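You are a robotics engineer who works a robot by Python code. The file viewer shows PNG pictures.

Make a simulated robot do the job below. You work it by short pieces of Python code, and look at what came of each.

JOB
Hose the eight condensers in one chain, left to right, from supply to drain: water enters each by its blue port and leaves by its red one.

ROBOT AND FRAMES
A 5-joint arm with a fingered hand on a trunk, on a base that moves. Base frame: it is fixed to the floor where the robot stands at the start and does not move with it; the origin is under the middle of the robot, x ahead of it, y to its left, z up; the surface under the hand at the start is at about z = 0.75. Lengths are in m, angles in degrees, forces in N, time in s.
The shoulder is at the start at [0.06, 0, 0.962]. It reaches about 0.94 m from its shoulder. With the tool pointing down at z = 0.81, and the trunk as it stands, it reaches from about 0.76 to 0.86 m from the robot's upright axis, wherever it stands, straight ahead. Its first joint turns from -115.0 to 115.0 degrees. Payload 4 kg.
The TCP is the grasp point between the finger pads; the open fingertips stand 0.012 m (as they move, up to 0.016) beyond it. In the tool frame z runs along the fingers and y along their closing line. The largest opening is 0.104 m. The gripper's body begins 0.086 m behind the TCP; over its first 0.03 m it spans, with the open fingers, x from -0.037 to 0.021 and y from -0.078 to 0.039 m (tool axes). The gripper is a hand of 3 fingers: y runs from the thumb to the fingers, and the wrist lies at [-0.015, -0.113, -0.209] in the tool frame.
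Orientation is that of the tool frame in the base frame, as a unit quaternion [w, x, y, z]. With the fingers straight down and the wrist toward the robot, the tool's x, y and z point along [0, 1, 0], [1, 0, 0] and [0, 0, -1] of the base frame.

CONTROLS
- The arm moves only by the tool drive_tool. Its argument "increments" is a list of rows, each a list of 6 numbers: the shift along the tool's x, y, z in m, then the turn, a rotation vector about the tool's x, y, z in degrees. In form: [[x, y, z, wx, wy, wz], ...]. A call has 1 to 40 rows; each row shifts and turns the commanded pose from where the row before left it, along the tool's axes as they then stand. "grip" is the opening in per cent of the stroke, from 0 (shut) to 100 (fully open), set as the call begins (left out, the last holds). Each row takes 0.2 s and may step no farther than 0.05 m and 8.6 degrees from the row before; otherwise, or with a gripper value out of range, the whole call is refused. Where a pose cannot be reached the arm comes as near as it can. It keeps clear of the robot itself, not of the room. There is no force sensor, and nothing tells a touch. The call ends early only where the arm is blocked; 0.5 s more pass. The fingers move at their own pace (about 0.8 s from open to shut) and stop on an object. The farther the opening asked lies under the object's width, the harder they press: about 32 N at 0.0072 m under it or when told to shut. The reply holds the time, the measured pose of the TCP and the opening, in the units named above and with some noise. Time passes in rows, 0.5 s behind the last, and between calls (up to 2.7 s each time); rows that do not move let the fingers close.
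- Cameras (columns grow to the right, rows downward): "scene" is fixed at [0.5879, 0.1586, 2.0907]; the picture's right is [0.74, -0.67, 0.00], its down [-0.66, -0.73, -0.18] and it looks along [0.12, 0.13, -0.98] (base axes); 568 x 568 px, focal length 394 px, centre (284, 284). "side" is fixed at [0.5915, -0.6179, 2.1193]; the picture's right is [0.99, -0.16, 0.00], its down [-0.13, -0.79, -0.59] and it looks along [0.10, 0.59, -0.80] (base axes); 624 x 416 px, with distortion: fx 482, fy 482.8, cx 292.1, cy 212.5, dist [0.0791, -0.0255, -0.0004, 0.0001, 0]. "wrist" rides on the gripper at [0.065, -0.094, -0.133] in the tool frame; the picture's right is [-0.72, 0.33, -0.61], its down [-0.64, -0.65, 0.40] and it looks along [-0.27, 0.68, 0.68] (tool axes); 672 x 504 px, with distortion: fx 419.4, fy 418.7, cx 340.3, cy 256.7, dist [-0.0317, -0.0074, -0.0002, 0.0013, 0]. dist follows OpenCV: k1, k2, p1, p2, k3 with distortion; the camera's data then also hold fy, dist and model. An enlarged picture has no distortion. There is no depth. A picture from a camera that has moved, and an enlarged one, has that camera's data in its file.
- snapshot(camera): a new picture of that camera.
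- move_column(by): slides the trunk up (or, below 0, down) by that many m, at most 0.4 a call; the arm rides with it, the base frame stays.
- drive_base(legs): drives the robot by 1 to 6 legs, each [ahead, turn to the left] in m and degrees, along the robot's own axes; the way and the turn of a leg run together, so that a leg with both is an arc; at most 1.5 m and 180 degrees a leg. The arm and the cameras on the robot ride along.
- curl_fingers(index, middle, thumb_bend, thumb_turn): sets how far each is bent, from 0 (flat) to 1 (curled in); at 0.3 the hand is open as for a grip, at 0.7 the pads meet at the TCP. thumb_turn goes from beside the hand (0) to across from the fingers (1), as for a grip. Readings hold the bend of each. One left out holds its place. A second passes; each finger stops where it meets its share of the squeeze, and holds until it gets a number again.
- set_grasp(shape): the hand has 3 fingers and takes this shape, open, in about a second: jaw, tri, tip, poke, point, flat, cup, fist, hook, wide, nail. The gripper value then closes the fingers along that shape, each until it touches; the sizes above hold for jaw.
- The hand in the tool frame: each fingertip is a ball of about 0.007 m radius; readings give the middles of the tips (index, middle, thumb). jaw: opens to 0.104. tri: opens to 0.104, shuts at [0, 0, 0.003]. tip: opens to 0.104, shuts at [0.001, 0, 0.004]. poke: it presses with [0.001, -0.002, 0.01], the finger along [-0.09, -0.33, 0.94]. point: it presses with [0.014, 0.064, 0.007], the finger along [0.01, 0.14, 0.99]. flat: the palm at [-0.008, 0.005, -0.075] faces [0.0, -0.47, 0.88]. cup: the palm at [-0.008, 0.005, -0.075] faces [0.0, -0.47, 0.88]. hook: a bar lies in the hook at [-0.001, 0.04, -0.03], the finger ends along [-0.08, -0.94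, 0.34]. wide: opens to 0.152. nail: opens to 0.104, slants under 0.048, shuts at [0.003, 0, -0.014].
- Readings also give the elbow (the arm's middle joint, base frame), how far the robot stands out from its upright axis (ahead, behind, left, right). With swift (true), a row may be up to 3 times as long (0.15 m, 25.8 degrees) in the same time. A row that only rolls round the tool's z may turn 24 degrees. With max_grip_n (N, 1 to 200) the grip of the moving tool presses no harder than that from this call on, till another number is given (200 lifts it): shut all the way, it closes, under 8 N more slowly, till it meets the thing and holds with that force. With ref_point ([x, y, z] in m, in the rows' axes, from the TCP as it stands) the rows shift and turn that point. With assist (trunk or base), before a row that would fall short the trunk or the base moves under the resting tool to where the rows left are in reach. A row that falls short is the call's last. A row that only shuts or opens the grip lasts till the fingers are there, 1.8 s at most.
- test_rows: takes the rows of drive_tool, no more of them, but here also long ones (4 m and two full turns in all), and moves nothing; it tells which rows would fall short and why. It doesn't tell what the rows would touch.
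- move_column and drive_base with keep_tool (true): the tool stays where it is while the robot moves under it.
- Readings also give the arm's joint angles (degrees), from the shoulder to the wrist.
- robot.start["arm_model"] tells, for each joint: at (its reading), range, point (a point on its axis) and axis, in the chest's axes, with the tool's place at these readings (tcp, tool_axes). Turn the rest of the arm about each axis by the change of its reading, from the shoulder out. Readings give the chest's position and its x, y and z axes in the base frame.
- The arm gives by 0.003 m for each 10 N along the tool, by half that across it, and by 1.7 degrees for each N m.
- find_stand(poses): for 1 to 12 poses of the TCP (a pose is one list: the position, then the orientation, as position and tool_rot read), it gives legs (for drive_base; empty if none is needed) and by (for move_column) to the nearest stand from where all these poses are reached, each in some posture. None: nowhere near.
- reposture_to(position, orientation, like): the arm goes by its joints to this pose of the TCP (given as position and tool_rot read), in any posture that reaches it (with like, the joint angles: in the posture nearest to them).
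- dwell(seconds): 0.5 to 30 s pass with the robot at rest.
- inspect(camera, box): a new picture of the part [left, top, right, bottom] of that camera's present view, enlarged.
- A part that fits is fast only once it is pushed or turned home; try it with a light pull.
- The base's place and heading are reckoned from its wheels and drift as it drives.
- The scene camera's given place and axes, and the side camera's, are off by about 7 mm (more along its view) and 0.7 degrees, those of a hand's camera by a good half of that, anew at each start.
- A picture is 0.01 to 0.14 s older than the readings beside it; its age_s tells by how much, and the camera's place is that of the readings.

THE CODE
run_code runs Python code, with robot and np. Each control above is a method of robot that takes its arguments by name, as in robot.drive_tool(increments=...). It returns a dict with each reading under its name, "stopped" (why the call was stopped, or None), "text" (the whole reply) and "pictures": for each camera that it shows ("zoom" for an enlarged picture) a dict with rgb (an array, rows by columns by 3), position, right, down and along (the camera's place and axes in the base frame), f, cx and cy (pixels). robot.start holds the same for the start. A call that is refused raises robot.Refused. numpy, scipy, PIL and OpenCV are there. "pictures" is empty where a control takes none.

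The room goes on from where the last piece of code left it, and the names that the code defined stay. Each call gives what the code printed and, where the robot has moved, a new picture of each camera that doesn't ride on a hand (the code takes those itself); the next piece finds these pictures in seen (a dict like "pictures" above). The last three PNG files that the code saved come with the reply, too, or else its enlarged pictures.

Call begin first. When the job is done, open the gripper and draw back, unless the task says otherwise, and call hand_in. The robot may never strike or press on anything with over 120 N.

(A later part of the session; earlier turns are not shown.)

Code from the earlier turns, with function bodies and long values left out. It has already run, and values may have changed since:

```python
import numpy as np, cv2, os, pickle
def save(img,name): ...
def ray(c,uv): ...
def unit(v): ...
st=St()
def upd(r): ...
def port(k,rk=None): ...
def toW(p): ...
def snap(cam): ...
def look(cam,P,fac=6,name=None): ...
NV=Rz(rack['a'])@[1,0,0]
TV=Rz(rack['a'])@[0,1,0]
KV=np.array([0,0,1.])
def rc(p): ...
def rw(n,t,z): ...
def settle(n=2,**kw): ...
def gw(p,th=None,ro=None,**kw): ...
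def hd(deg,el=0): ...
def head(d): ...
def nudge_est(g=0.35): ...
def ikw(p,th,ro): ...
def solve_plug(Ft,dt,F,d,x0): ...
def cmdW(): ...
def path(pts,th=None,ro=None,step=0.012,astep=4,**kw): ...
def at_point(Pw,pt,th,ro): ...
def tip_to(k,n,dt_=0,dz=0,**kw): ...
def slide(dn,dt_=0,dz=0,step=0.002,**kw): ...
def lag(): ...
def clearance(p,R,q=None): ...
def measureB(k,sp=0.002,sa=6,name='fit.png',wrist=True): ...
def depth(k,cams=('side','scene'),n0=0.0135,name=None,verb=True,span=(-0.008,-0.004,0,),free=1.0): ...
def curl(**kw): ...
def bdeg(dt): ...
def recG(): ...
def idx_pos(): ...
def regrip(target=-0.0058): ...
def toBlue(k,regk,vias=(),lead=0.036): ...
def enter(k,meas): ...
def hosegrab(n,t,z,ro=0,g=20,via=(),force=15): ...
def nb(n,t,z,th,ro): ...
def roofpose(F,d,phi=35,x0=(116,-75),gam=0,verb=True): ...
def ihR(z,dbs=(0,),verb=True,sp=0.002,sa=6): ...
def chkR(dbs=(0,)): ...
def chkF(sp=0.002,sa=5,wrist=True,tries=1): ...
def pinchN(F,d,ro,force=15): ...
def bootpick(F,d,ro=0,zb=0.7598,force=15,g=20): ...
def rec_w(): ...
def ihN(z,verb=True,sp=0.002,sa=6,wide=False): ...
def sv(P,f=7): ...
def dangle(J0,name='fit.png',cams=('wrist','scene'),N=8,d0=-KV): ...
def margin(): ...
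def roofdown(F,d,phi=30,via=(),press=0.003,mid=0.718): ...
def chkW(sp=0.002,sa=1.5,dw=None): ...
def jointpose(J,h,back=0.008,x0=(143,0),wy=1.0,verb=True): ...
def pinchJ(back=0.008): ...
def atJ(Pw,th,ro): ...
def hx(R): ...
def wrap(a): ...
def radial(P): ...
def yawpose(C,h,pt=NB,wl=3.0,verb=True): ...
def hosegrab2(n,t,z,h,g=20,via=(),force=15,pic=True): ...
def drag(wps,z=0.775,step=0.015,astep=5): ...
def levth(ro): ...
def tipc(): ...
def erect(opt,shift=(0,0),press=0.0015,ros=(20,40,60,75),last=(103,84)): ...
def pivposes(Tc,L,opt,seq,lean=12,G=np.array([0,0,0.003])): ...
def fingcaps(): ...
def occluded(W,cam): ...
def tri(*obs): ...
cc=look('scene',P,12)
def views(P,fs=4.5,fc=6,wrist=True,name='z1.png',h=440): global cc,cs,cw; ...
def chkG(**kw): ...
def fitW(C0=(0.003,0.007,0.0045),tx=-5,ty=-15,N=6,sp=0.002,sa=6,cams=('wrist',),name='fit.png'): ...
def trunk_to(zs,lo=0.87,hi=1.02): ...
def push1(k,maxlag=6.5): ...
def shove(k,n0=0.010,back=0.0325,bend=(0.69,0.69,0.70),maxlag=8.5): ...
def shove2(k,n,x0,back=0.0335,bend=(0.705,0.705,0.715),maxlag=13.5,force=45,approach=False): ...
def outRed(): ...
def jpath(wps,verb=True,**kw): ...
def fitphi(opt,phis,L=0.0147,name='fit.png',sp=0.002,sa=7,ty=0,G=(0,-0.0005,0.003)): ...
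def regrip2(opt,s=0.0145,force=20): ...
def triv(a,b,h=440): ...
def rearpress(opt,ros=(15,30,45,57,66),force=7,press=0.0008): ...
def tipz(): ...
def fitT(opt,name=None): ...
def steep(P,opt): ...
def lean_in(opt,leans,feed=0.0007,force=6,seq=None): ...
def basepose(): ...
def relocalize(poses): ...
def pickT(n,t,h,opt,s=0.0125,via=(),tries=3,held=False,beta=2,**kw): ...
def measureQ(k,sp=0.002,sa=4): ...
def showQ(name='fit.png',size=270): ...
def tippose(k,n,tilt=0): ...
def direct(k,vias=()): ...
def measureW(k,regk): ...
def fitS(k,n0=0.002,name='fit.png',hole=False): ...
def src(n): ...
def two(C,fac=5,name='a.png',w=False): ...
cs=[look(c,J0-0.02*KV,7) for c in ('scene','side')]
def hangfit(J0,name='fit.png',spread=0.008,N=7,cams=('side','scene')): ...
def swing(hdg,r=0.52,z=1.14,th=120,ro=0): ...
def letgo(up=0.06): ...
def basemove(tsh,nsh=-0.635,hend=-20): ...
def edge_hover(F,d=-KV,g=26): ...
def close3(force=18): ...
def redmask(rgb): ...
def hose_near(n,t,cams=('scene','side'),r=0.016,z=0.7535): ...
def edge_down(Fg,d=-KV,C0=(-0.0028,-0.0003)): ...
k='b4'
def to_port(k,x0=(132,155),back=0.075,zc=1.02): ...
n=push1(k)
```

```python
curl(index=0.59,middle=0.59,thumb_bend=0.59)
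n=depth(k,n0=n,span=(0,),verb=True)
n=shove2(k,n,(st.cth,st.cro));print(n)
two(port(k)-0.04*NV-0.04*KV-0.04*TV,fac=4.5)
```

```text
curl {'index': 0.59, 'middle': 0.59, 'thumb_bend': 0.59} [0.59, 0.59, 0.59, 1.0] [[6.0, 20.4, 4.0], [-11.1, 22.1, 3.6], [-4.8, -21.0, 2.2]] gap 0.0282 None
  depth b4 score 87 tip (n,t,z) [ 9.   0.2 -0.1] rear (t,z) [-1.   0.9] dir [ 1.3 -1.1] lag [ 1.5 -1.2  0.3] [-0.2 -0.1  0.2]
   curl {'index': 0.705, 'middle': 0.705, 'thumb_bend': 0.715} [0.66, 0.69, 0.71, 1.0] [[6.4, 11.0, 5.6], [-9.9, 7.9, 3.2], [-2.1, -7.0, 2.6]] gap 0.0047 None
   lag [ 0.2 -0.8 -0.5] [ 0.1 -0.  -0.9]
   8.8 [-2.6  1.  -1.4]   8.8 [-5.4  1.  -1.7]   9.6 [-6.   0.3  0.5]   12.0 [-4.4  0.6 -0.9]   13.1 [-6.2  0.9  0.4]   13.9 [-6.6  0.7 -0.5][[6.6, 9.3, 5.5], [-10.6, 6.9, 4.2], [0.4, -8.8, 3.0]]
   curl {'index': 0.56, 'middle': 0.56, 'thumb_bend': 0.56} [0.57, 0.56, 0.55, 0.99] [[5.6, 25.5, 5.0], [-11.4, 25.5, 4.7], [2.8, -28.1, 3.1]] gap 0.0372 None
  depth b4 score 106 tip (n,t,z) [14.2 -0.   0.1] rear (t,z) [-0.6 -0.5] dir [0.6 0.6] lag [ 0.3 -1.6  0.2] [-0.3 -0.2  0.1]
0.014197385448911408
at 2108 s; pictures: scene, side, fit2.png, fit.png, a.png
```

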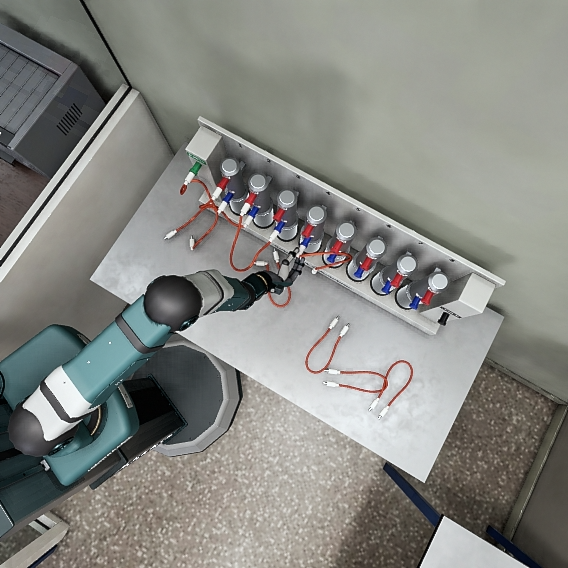

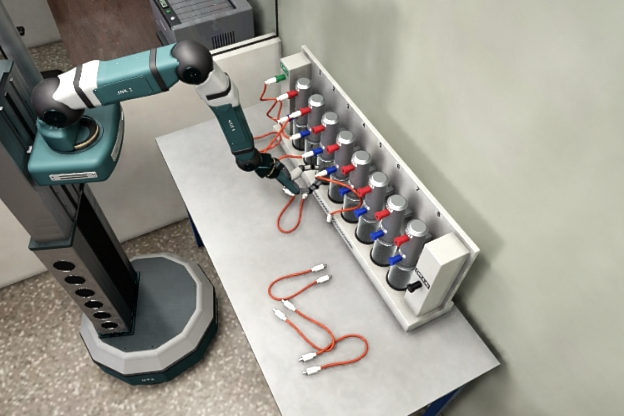

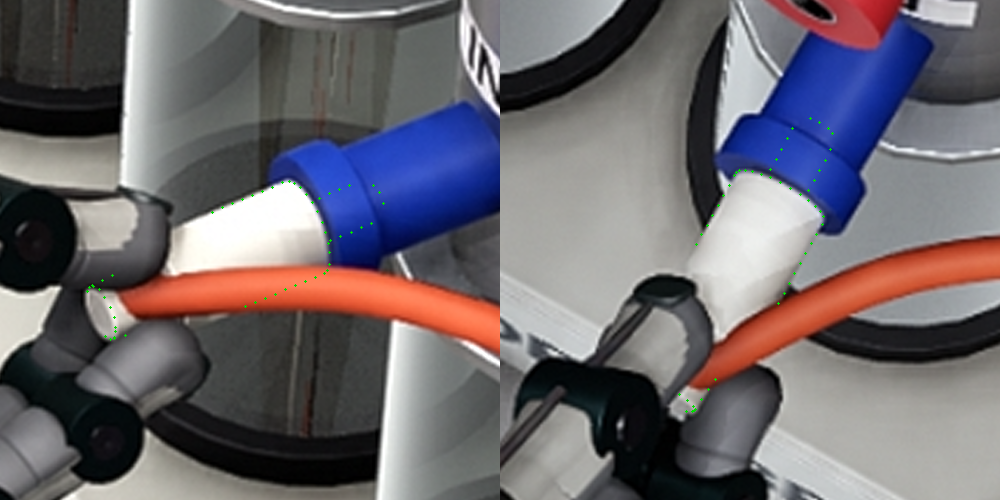

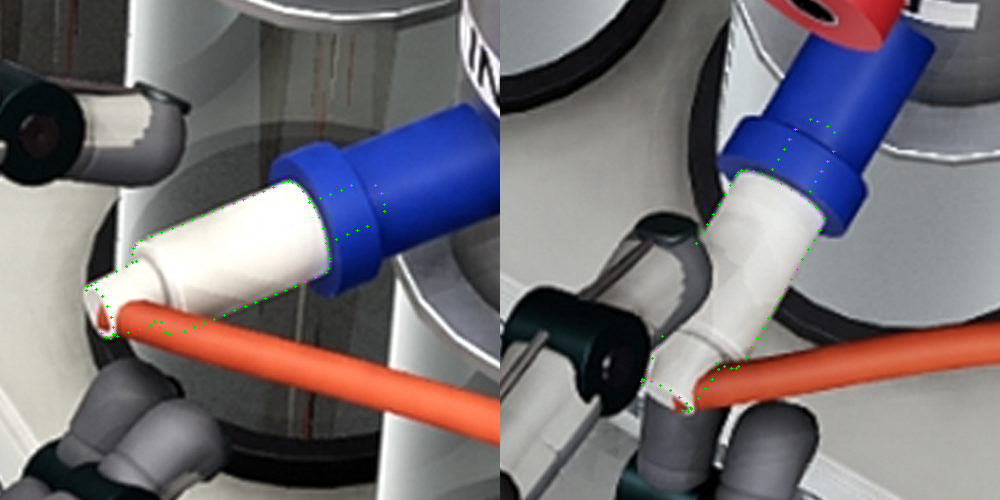

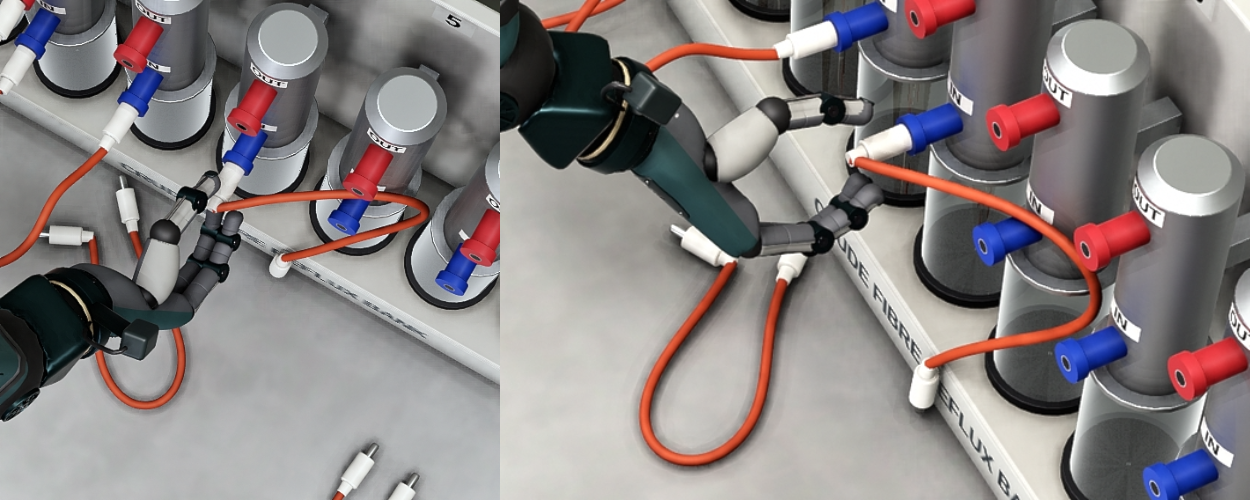

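```python
Jb=port('b4')-0.0375*NV;G=np.array([-0.001,0,0.003])
m0=st.margin
p0=toW(st.cp);path([p0-0.035*NV],step=0.01)
C=Jb+0.064*hd(-58)+0.010*KV;th,ro=128,165
pC=at_point(C,G,th,ro);R=ikw(pC,th,ro)[0];print(rc(pC),head(R[:,2]),clearance(pC,R,ikw(pC,th,ro)[1]))
path([(pC-0.06*NV,th,ro)],step=0.012,astep=5,grip=34,max_grip_n=6)
gw(pC,step=0.008,verb=False);print(lag())
two(C,fac=7);save(look('wrist',C,2)['rgb'],'b.png')
```

```text
[-0.0067 -0.4224  0.9609] (np.float64(-13.0), np.float64(-1.9)) (0.0332, 'hand[-26, 4, -74]', 'b4')
(array([-0.4, -0.3, -0.5]), array([-0.1,  0.2, -0.1]))
at 2113 s; pictures: scene, side, a.png, b.png
```

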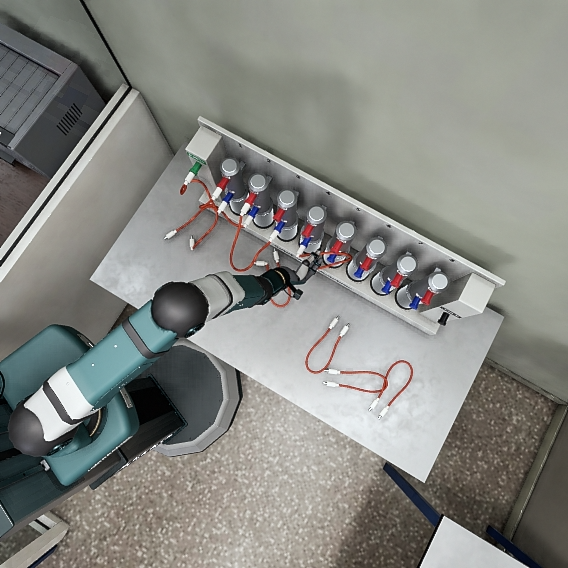

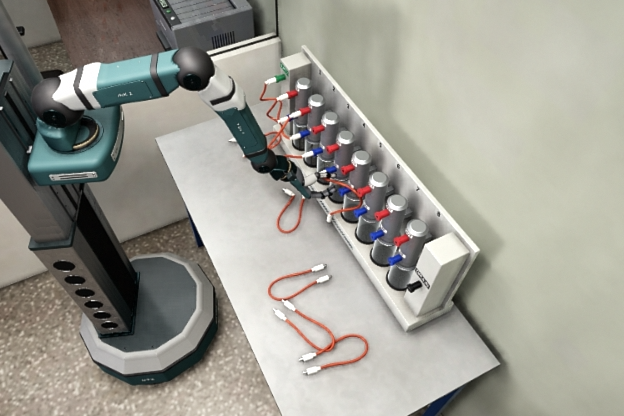

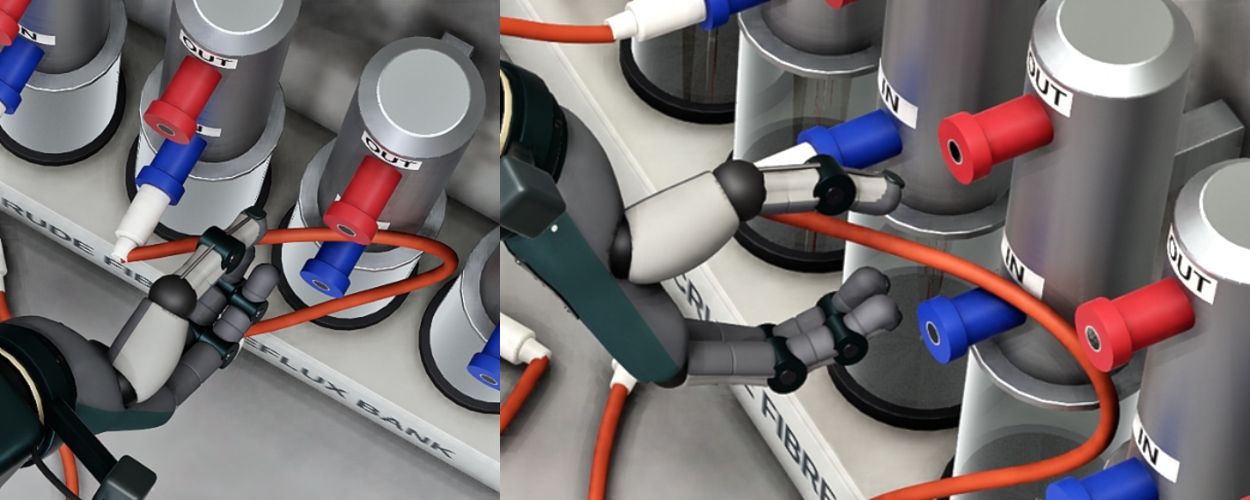

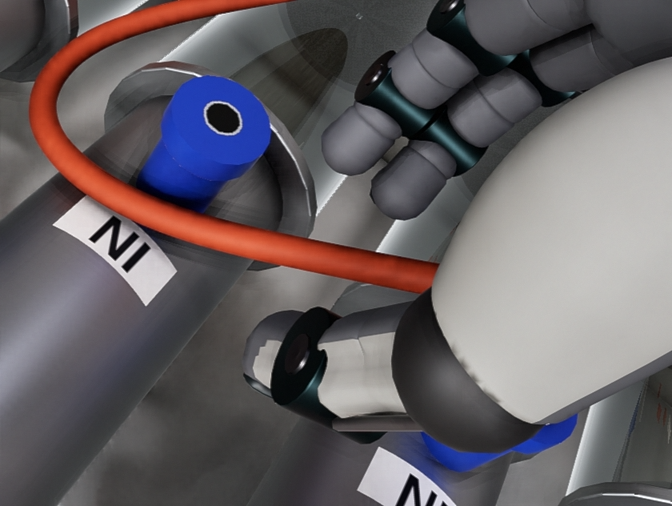

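```python
slide(0.007,0,0,step=0.005);settle(3,grip=0,max_grip_n=6);print((st.tips*1e3).round(1).tolist())
pts=[at_point(Jb+0.064*hd(h)+z*KV+0.007*NV,G,th,ro) for h,z in ((-70,0.016),(-90,0.012),(-110,0.0),(-118,-0.02))]
path(pts,step=0.006);upd(robot.dwell(seconds=1))
two(port(k)-0.05*NV-0.08*KV-0.04*TV,fac=4.5)
```

```text
[[6.5, 5.6, 5.4], [-12.0, 6.9, 4.8], [-0.4, -10.0, 4.0]]
at 2121 s; pictures: scene, side, a.png
```

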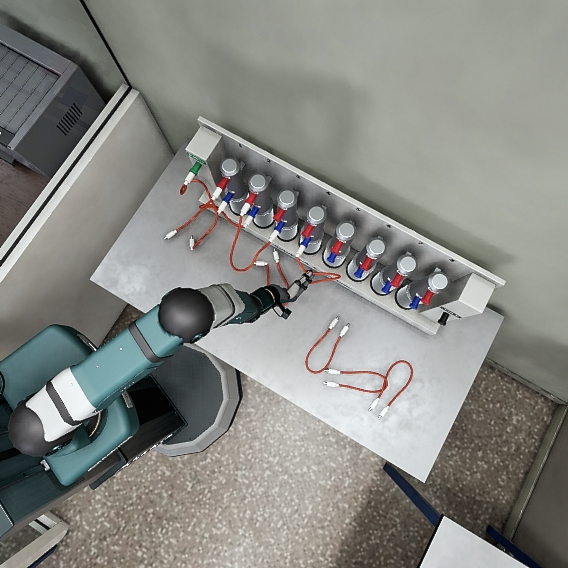

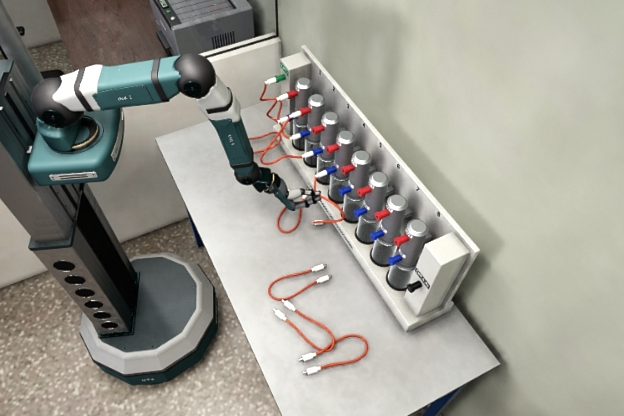

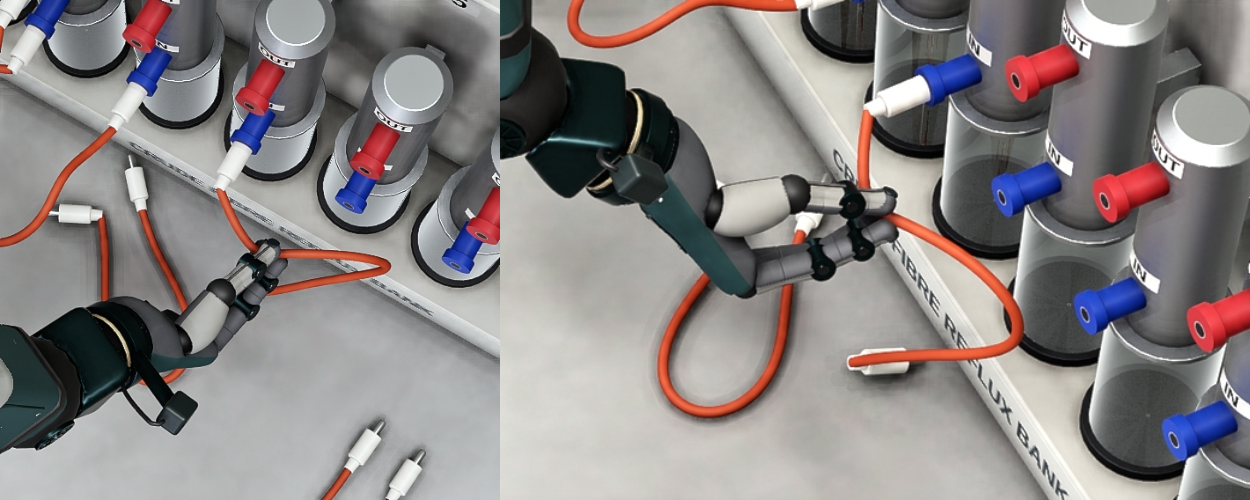

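```python
settle(3,grip=40,max_grip_n=15);p0=toW(st.cp)
path([p0-0.03*NV-0.01*KV,p0-0.09*NV+0.0*KV,p0-0.14*NV+0.06*KV],step=0.012)
upd(robot.dwell(seconds=3))
views(rw(-0.06,-0.40,0.83),fs=5,fc=6,wrist=True)
```

```text
at 2129 s; pictures: scene, side, z1.png
```

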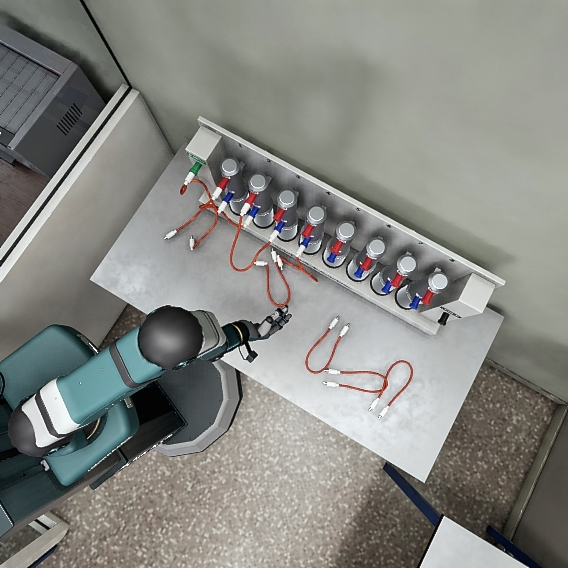

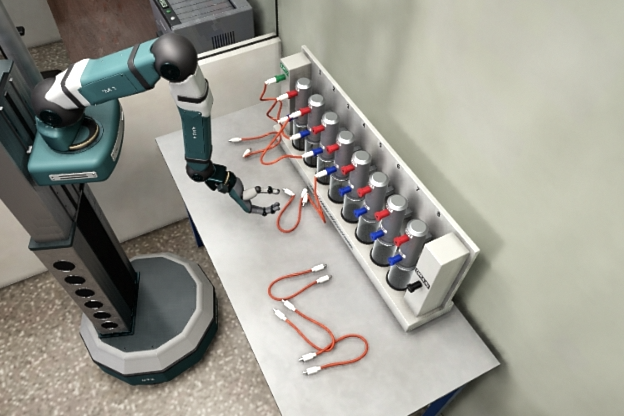

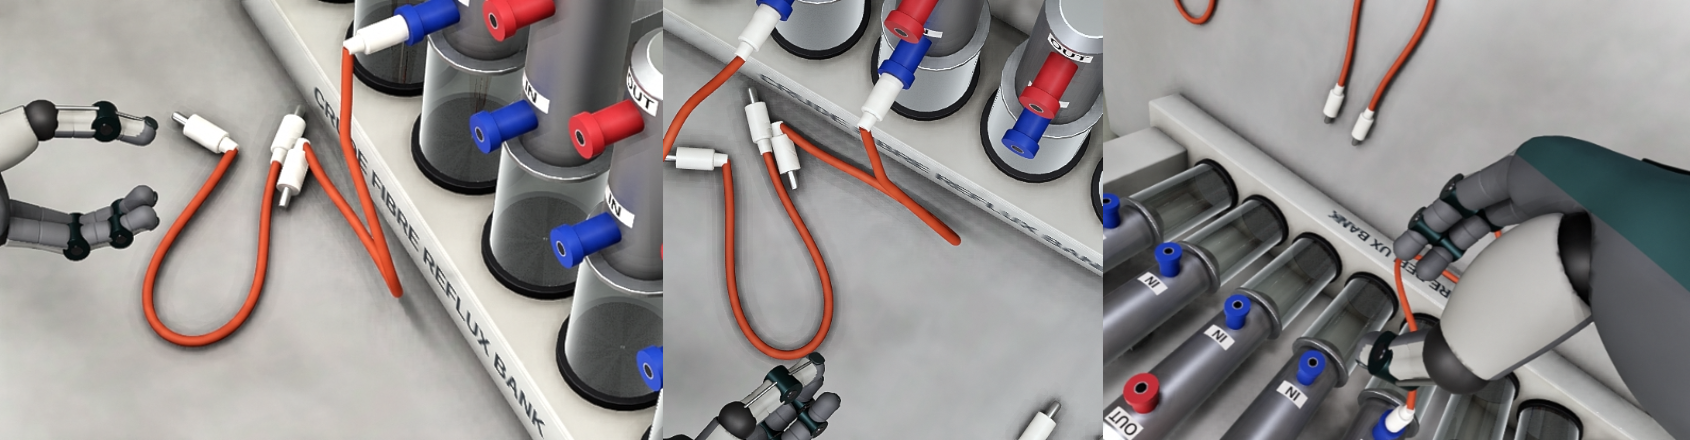

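```python
def hose3d(c1,c2,box,tol=0.0012,step=0.003):
    """points of the box (n,t,z ranges) that are red in both pictures"""
    g=[np.arange(a,b,step) for a,b in box];Q=np.stack(np.meshgrid(*g,indexing='ij'),-1).reshape(-1,3)
    P=rw(0,0,0)+Q[:,0,None]*NV+Q[:,1,None]*TV+Q[:,2,None]*KV;ok=np.ones(len(P),bool)
    for c in (c1,c2):
        m=cv2.erode(redmask(c['rgb']).astype(np.uint8),np.ones((3,3)));D=P-c['position'];zz=D@c['along'];u=(D@c['right']/zz*c['f']+c['cx']).round().astype(int);v=(D@c['down']/zz*c['f']+c['cy']).round().astype(int)
        i=(u>=0)&(v>=0)&(u<m.shape[1])&(v<m.shape[0]);r=np.zeros(len(P),bool);r[i]=m[v[i],u[i]]>0;ok&=r
    return Q[ok]
Q=hose3d(cs,cc,((-0.07,-0.005),(-0.52,-0.33),(0.76,0.96)),step=0.002)
for z in np.arange(0.94,0.76,-0.015):
    s=Q[abs(Q[:,2]-z)<0.002];s=s[np.argsort(s[:,1])]
    if len(s):
        gs=np.split(s,np.nonzero(np.diff(s[:,1])>0.008)[0]+1);print(round(z,3),[g.mean(0)[:2].round(3).tolist() for g in gs])
```

```text
0.94 [[-0.064, -0.418], [-0.042, -0.376]]
0.925 [[-0.054, -0.402]]
0.91 [[-0.053, -0.405]]
0.895 [[-0.053, -0.411]]
0.88 [[-0.05, -0.414]]
0.865 [[-0.048, -0.416]]
0.85 [[-0.044, -0.417]]
0.835 [[-0.041, -0.417]]
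0.82 [[-0.038, -0.418]]
0.805 [[-0.034, -0.415]]
0.79 [[-0.03, -0.395]]
0.775 [[-0.026, -0.381]]
at 2129 s; pictures: none, as the robot has not moved
```

```python
Pb=triv((399,292),(956,240));Pj=triv((305,143),(782,125));Pt=triv((347,47),(864,127))
nrm=unit(np.cross(Pb-Pt,Pj-Pt));k1=cs['rgb'].shape[0]/440
for uv in ((346,80),(346,115),(349,150),(358,190),(372,230),(388,265)):
    o,v=ray(cs,(uv[0]*k1,uv[1]*k1));P=o+v*((Pt-o)@nrm)/(v@nrm);print(uv,rc(P),round(np.linalg.norm(P-Pt),3))
```

```text
[-0.0405 -0.4512  0.8053] miss mm [0.5, 0.5]
[-0.023  -0.2944  0.7689] miss mm [0.4, 0.4]
[-0.0376 -0.3676  0.9517] miss mm [0.2, 0.2]
(346, 80) [-0.036  -0.3654  0.9178] 0.034
(346, 115) [-0.0347 -0.3655  0.8833] 0.068
(349, 150) [-0.0341 -0.3704  0.8536] 0.098
(358, 190) [-0.0347 -0.3854  0.8302] 0.123
(372, 230) [-0.0366 -0.4086  0.8168] 0.141
(388, 265) [-0.0391 -0.4346  0.8129] 0.154
at 2129 s; pictures: none, as the robot has not moved
```

```python
Gf=np.array([0.012,0.052,-0.015]);th,ro=120,163
def fk_(n,t,z): return at_point(rw(n,t,z),Gf,th,ro)
p_=fk_(-0.036,-0.356,0.865);R=ikw(p_,th,ro)[0];print(rc(p_),head(R[:,2]),ikw(p_,th,ro)[1].round(),clearance(p_,R,ikw(p_,th,ro)[1]),rc(p_+R@[0,-0.06,0]))
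path([(fk_(-0.14,-0.37,0.87),th,ro),fk_(-0.085,-0.356,0.865)],step=0.015,grip=100,max_grip_n=15)
gw(p_,step=0.008,verb=False)
a=snap('wrist')['rgb']
pts=[fk_(-0.036,-0.368-r*np.cos(np.radians(a_)),0.9506+r*np.sin(np.radians(a_))) for a_,r in ((-80,0.085),(-60,0.082),(-40,0.075),(-20,0.068),(0,0.064),(20,0.064))]
path(pts,step=0.007);upd(robot.dwell(seconds=1))
two(port(k)-0.04*NV-0.06*KV-0.05*TV,fac=4.5);save(np.hstack([a,snap('wrist')['rgb']]),'b.png')
```

```text
[-0.0236 -0.3321  0.9135] (np.float64(-5.0), np.float64(5.7)) [ -6.  79.   0.  94.   0. -53. 163.] (0.0276, 'hand[10, -28, -18]', 'b4') [-0.028  -0.3164  0.9712]
Traceback (most recent call last):
  File "code318", line 9, in <module>
    path(pts,step=0.007);upd(robot.dwell(seconds=1))
    ~~~~^^^^^^^^^^^^^^^^
  File "code34", line 14, in path
    ok=send(out,**kw)
  File "code35", line 42, in send
    if worst[0]<st.margin and worst[0]<c0-0.0005: raise ValueError(f'too close {worst}')
                                                  ^^^^^^^^^^^^^^^^^^^^^^^^^^^^^^^^^^^^^^
ValueError: too close (-0.001, 'hand[-10, -28, -18]', 'b4')
at 2134 s; pictures: scene, side
```

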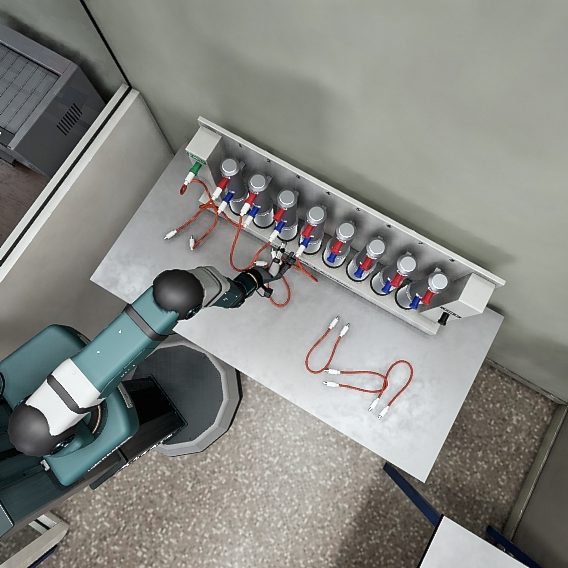

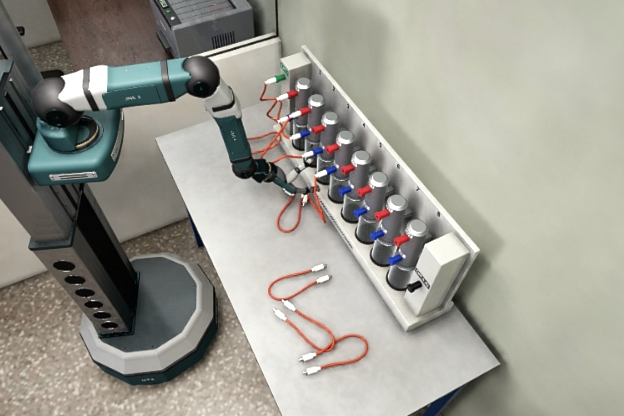

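```python
a=snap('wrist')['rgb'];m0=st.margin;st.margin=-0.02
try: path(pts[:3],step=0.007);print(lag()[0]);b=snap('wrist')['rgb'];path(pts[3:],step=0.007);print(lag()[0])
finally: st.margin=m0
upd(robot.dwell(seconds=1))
two(port(k)-0.04*NV-0.06*KV-0.05*TV,fac=4.5);save(np.hstack([cv2.resize(i,(448,336)) for i in (a,b,snap('wrist')['rgb'])]),'b.png')
```

```text
[ 0.2 -0.3 -0.3]
[ 1.6 -2.6  1.1]
at 2142 s; pictures: scene, side, a.png, b.png
```

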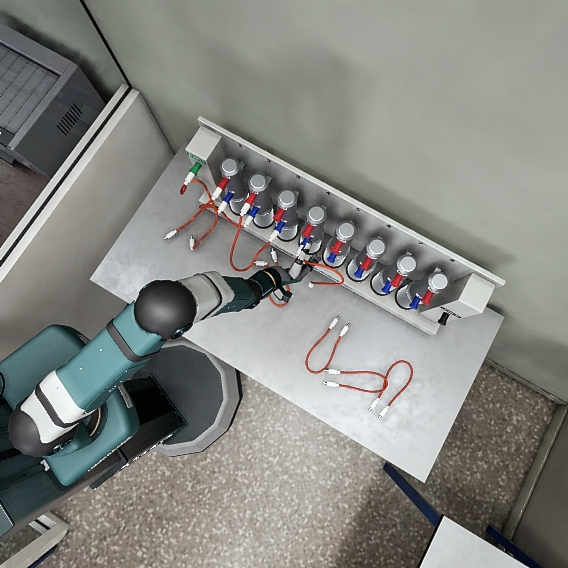

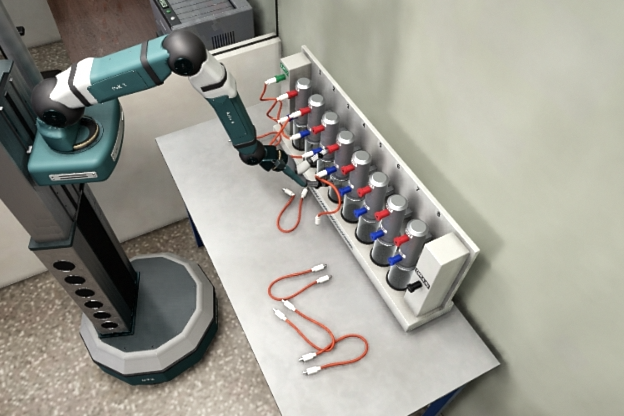

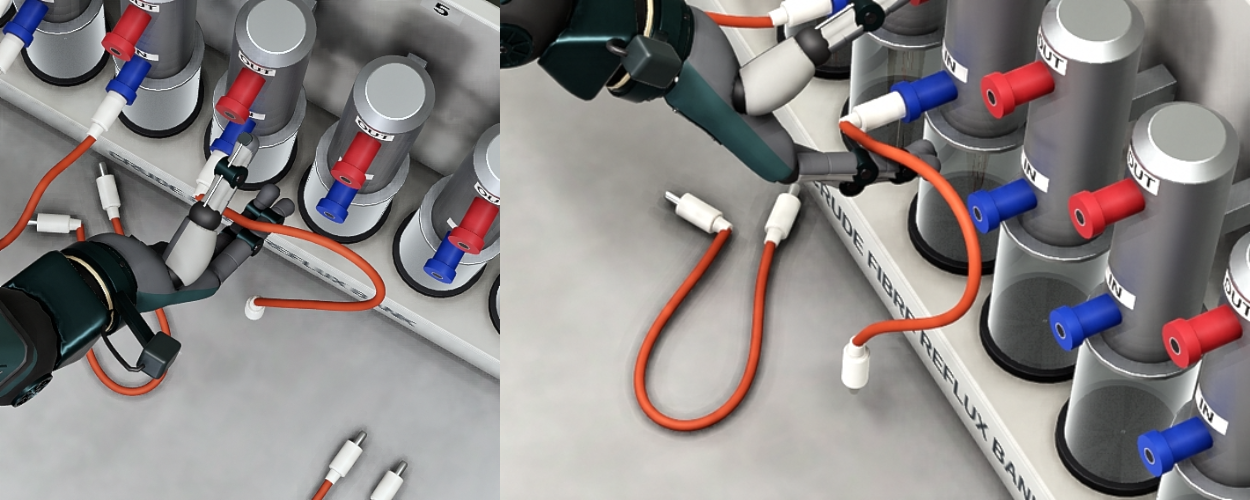

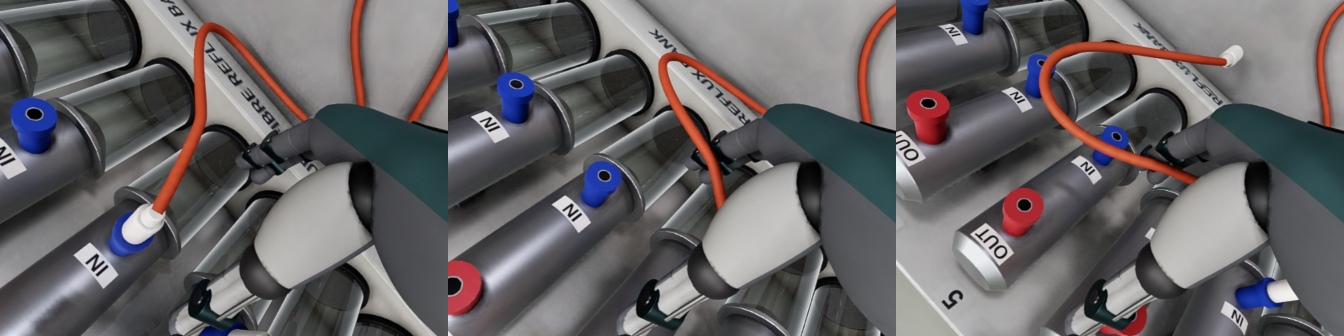

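```python
m0=st.margin;st.margin=-0.02
try:
    slide(0,0,0.006,step=0.006);slide(0.030,0.004,0,step=0.006);print(lag()[0]);upd(robot.dwell(seconds=0.6))
    two(port(k)-0.02*NV-0.05*KV-0.07*TV,fac=5.5)
finally: st.margin=m0
```

```text
[ 1.5 -1.1 -1.3]
at 2145 s; pictures: scene, side, a.png
```

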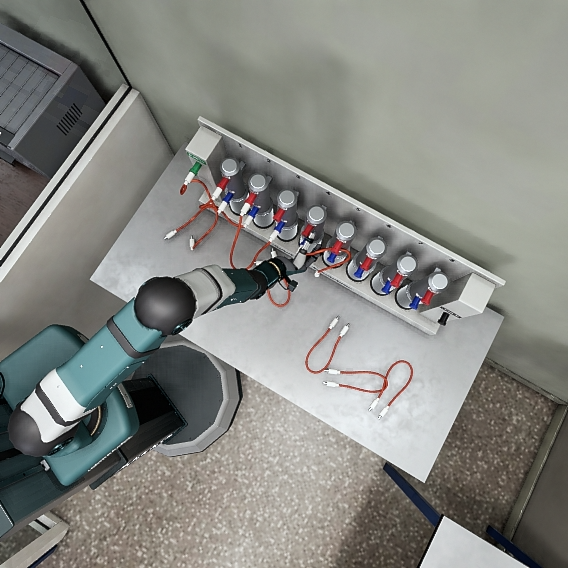

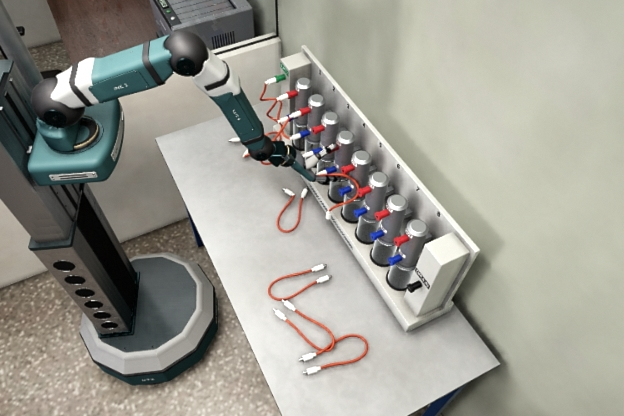

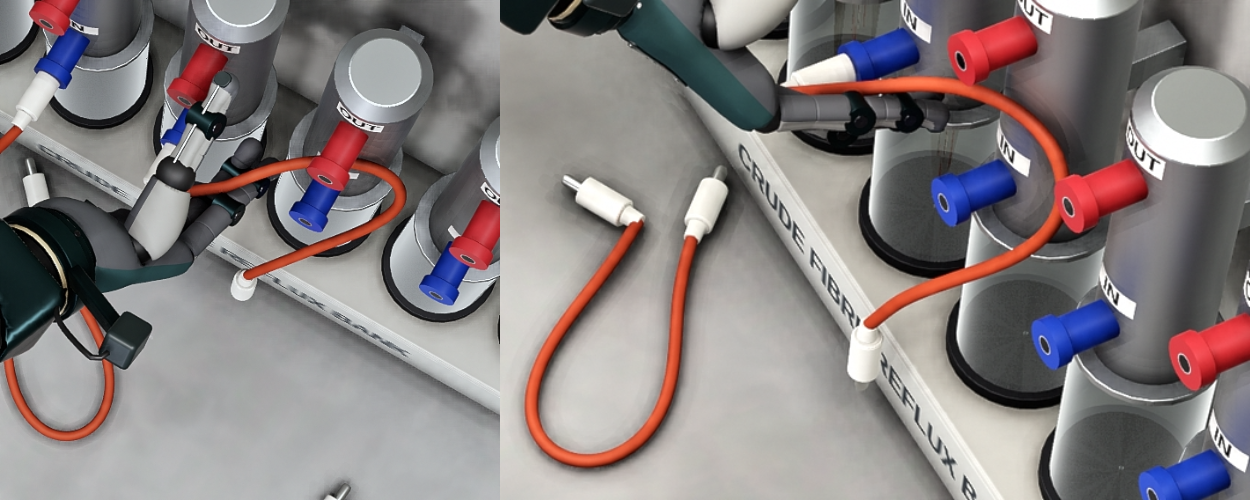

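```python
p,R=cmdW();print([rc(p+R@x) for x in st.tips])
m0=st.margin;st.margin=-0.02
try:
    slide(-0.008,-0.008,0,step=0.006);slide(0,0,-0.045,step=0.008);print(lag()[0]);slide(-0.08,0,0,step=0.015)
finally: st.margin=m0
slide(-0.06,-0.03,0.02,step=0.02,grip=30)
upd(robot.dwell(seconds=2))
views(rw(-0.03,-0.43,0.87),fs=5,fc=6,wrist=False)
st.occ=False;F,d=hangfit(rw(-0.02,-0.43,0.845),spread=0.03,N=16)
```

```text
[array([ 0.013 , -0.4248,  0.9702]), array([ 0.0181, -0.4079,  0.9677]), array([ 0.0087, -0.3859,  1.0847])]
[ 1.9 -0.8  0.2]
score 95 F [-0.0248 -0.4367  0.7881] J [-0.0218 -0.4355  0.8255] (np.float64(-158.9), np.float64(-85.1))
at 2153 s; pictures: scene, side, z1.png, fit.png
```

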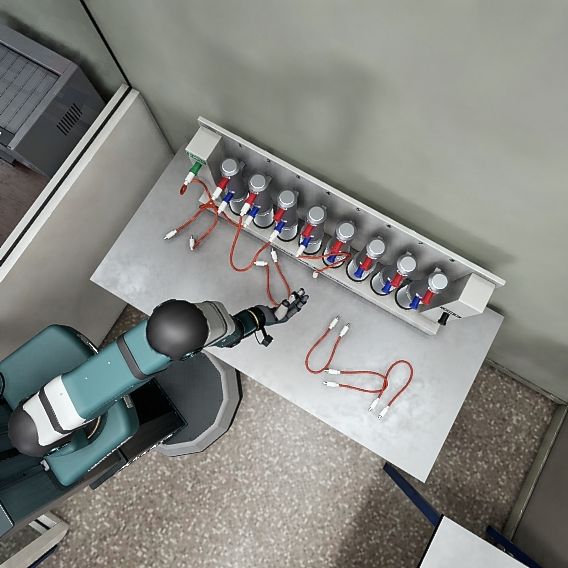

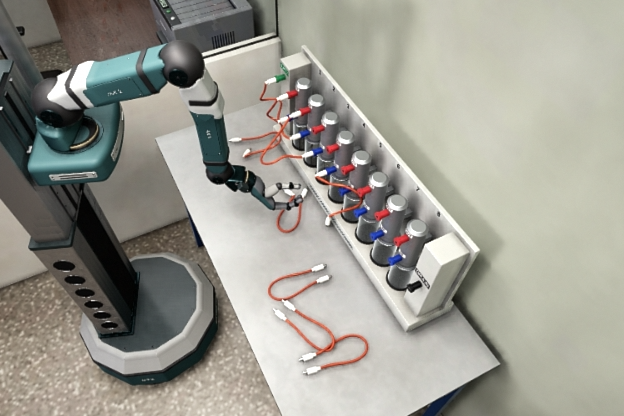

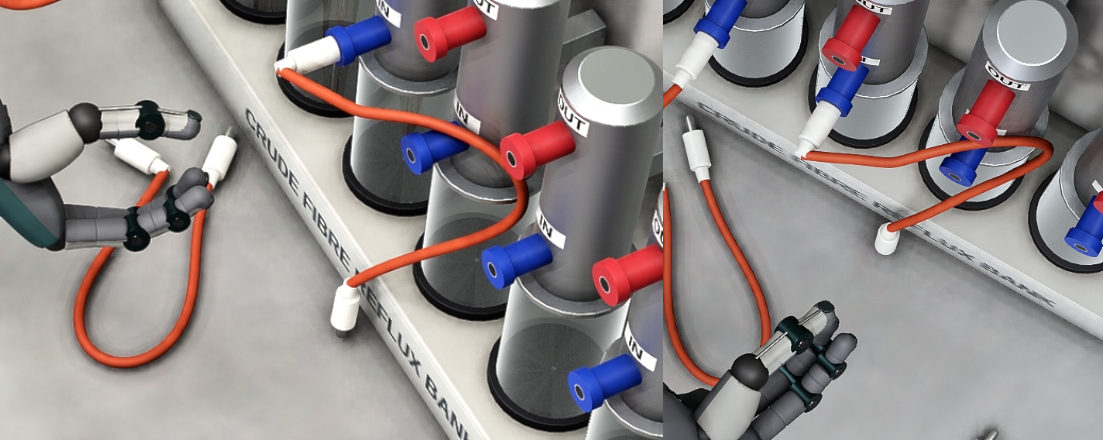

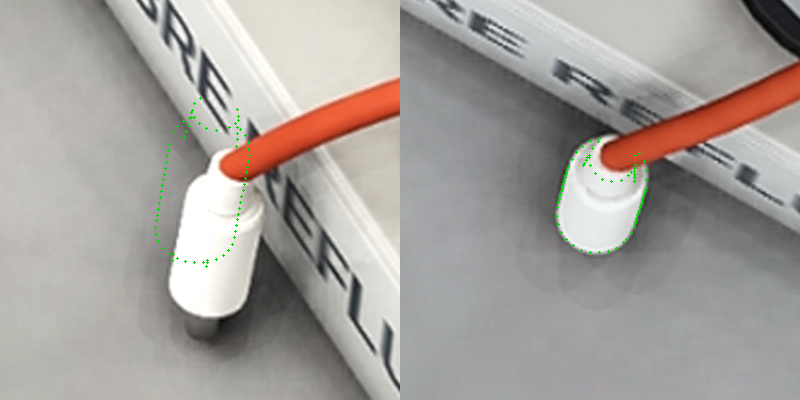

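```python
J=triv((349,285),(889,229));F,d=hangfit(J,spread=0.004,N=6)
Pb=triv((524,195),(1051,152))
```

```text
[-0.0165 -0.434   0.7993] miss mm [0.1, 0.1]
score 170 F [-0.02   -0.4359  0.7647] J [-0.0162 -0.4345  0.8019] (np.float64(-159.8), np.float64(-83.8))
[ 0.0506 -0.5059  0.9364] miss mm [0.3, 0.3]
at 2153 s; pictures: fit.png
```

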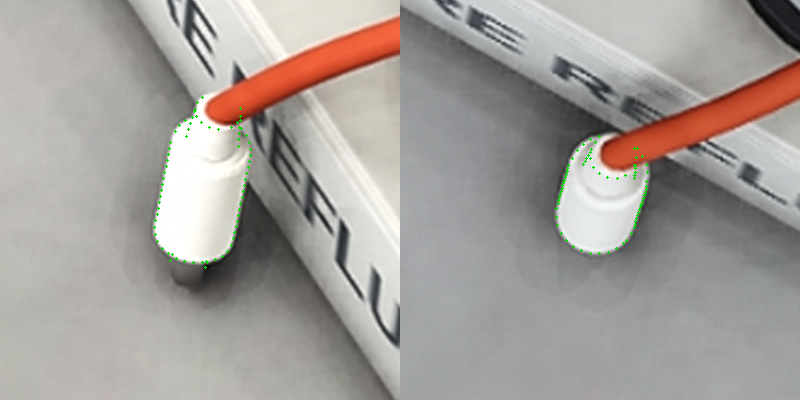

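```python
Gf=np.array([0.012,0.036,-0.012]);th,ro=120,163
m0=st.margin;st.margin=-0.02
try:
    path([(fk_(-0.09,-0.432,0.93),th,ro)],step=0.015,grip=70,max_grip_n=15);gw(fk_(-0.004,-0.432,0.93),step=0.008,verb=False);print(lag()[0])
    gw(fk_(-0.004,-0.430,0.978),step=0.007,verb=False);print(lag()[0])
    gw(fk_(-0.030,-0.430,0.978),step=0.006,verb=False);upd(robot.dwell(seconds=0.8))
finally: st.margin=m0
two(port(k)-0.02*NV-0.06*KV-0.07*TV,fac=5.5)
```

```text
[ 1.7 -0.8  0.1]
[ 0.9 -0.7 -0. ]
at 2162 s; pictures: scene, side, a.png
```

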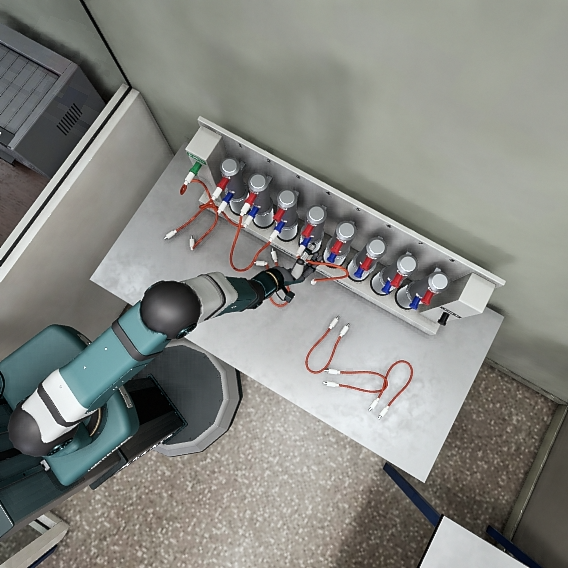

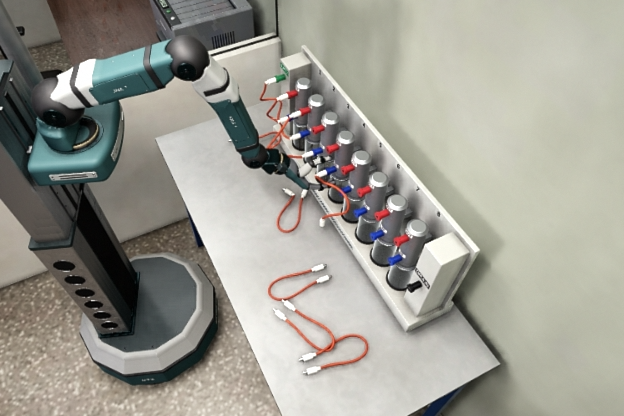

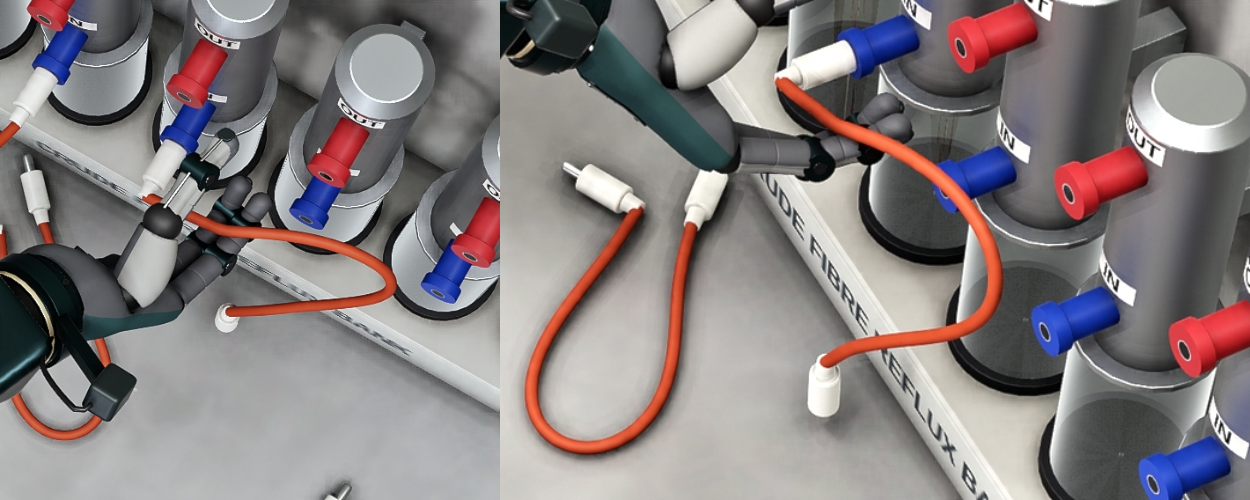

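```python
m0=st.margin;st.margin=-0.02
def arc(n,a_,r): return fk_(n,-0.368-r*np.cos(np.radians(a_)),0.9506+r*np.sin(np.radians(a_)))
try:
    path([arc(-0.028,5,0.066),arc(-0.026,-12,0.068)],step=0.006);upd(robot.dwell(seconds=0.5))
    views(rw(-0.03,-0.43,0.86),fs=5,fc=6,wrist=False,name='a.png')
    path([arc(-0.008,-18,0.07),arc(-0.004,-28,0.074)],step=0.005);upd(robot.dwell(seconds=0.5));print(lag()[0])
    views(rw(-0.03,-0.43,0.86),fs=5,fc=6,wrist=False)
finally: st.margin=m0
```

```text
[ 2.  -2.1 -0.2]
at 2167 s; pictures: scene, side, a.png, z1.png
```

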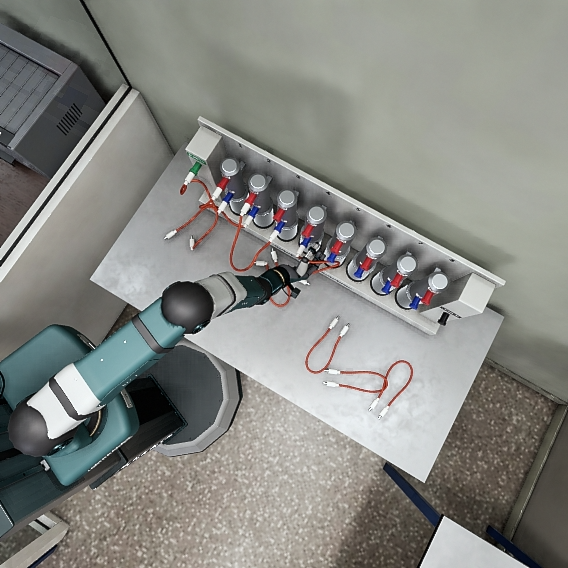

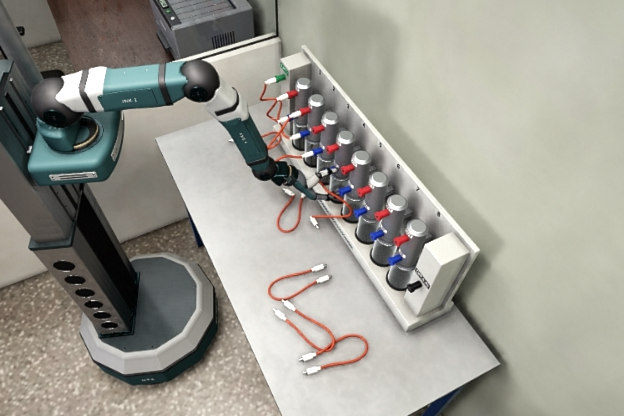

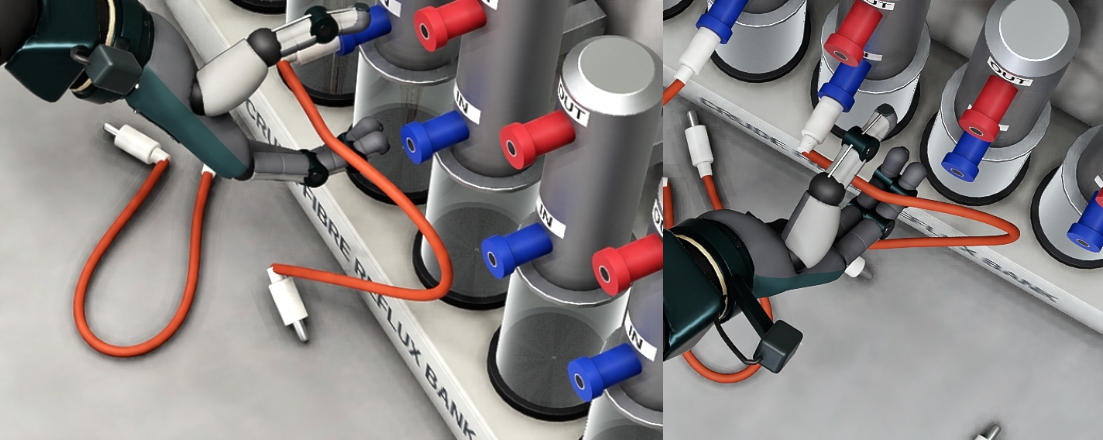

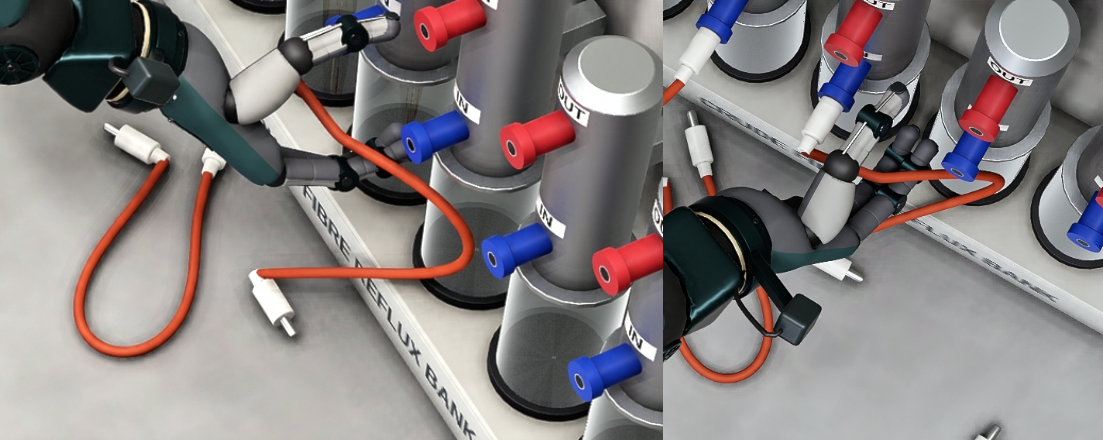

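```python
def topleg(t0,z0=(0.955,1.01),n0=(-0.06,0.03)):
    P=rw(-0.01,t0,0.975);c1=look('side',P,7);c2=look('scene',P,7)
    Q=hose3d(c1,c2,(n0,(t0-0.001,t0+0.0011),z0),step=0.001)
    print('top leg',len(Q),Q.mean(0).round(4) if len(Q) else None,Q.std(0).round(4) if len(Q) else None);return Q.mean(0) if len(Q) else None
m0=st.margin;st.margin=-0.02
try:
    path([arc(-0.030,-22,0.072),arc(-0.030,0,0.066),arc(-0.028,22,0.066),arc(-0.016,22,0.066)],step=0.006);upd(robot.dwell(seconds=1.5))
    topleg(-0.46);topleg(-0.475)
    views(rw(-0.03,-0.45,0.90),fs=5,fc=6,wrist=False)
finally: st.margin=m0
```

```text
top leg 298 [-0.006  -0.46    0.9807] [0.0031 0.0008 0.0053]
top leg 310 [ 0.0014 -0.475   0.9805] [0.0034 0.0008 0.0065]
at 2173 s; pictures: scene, side, z1.png
```

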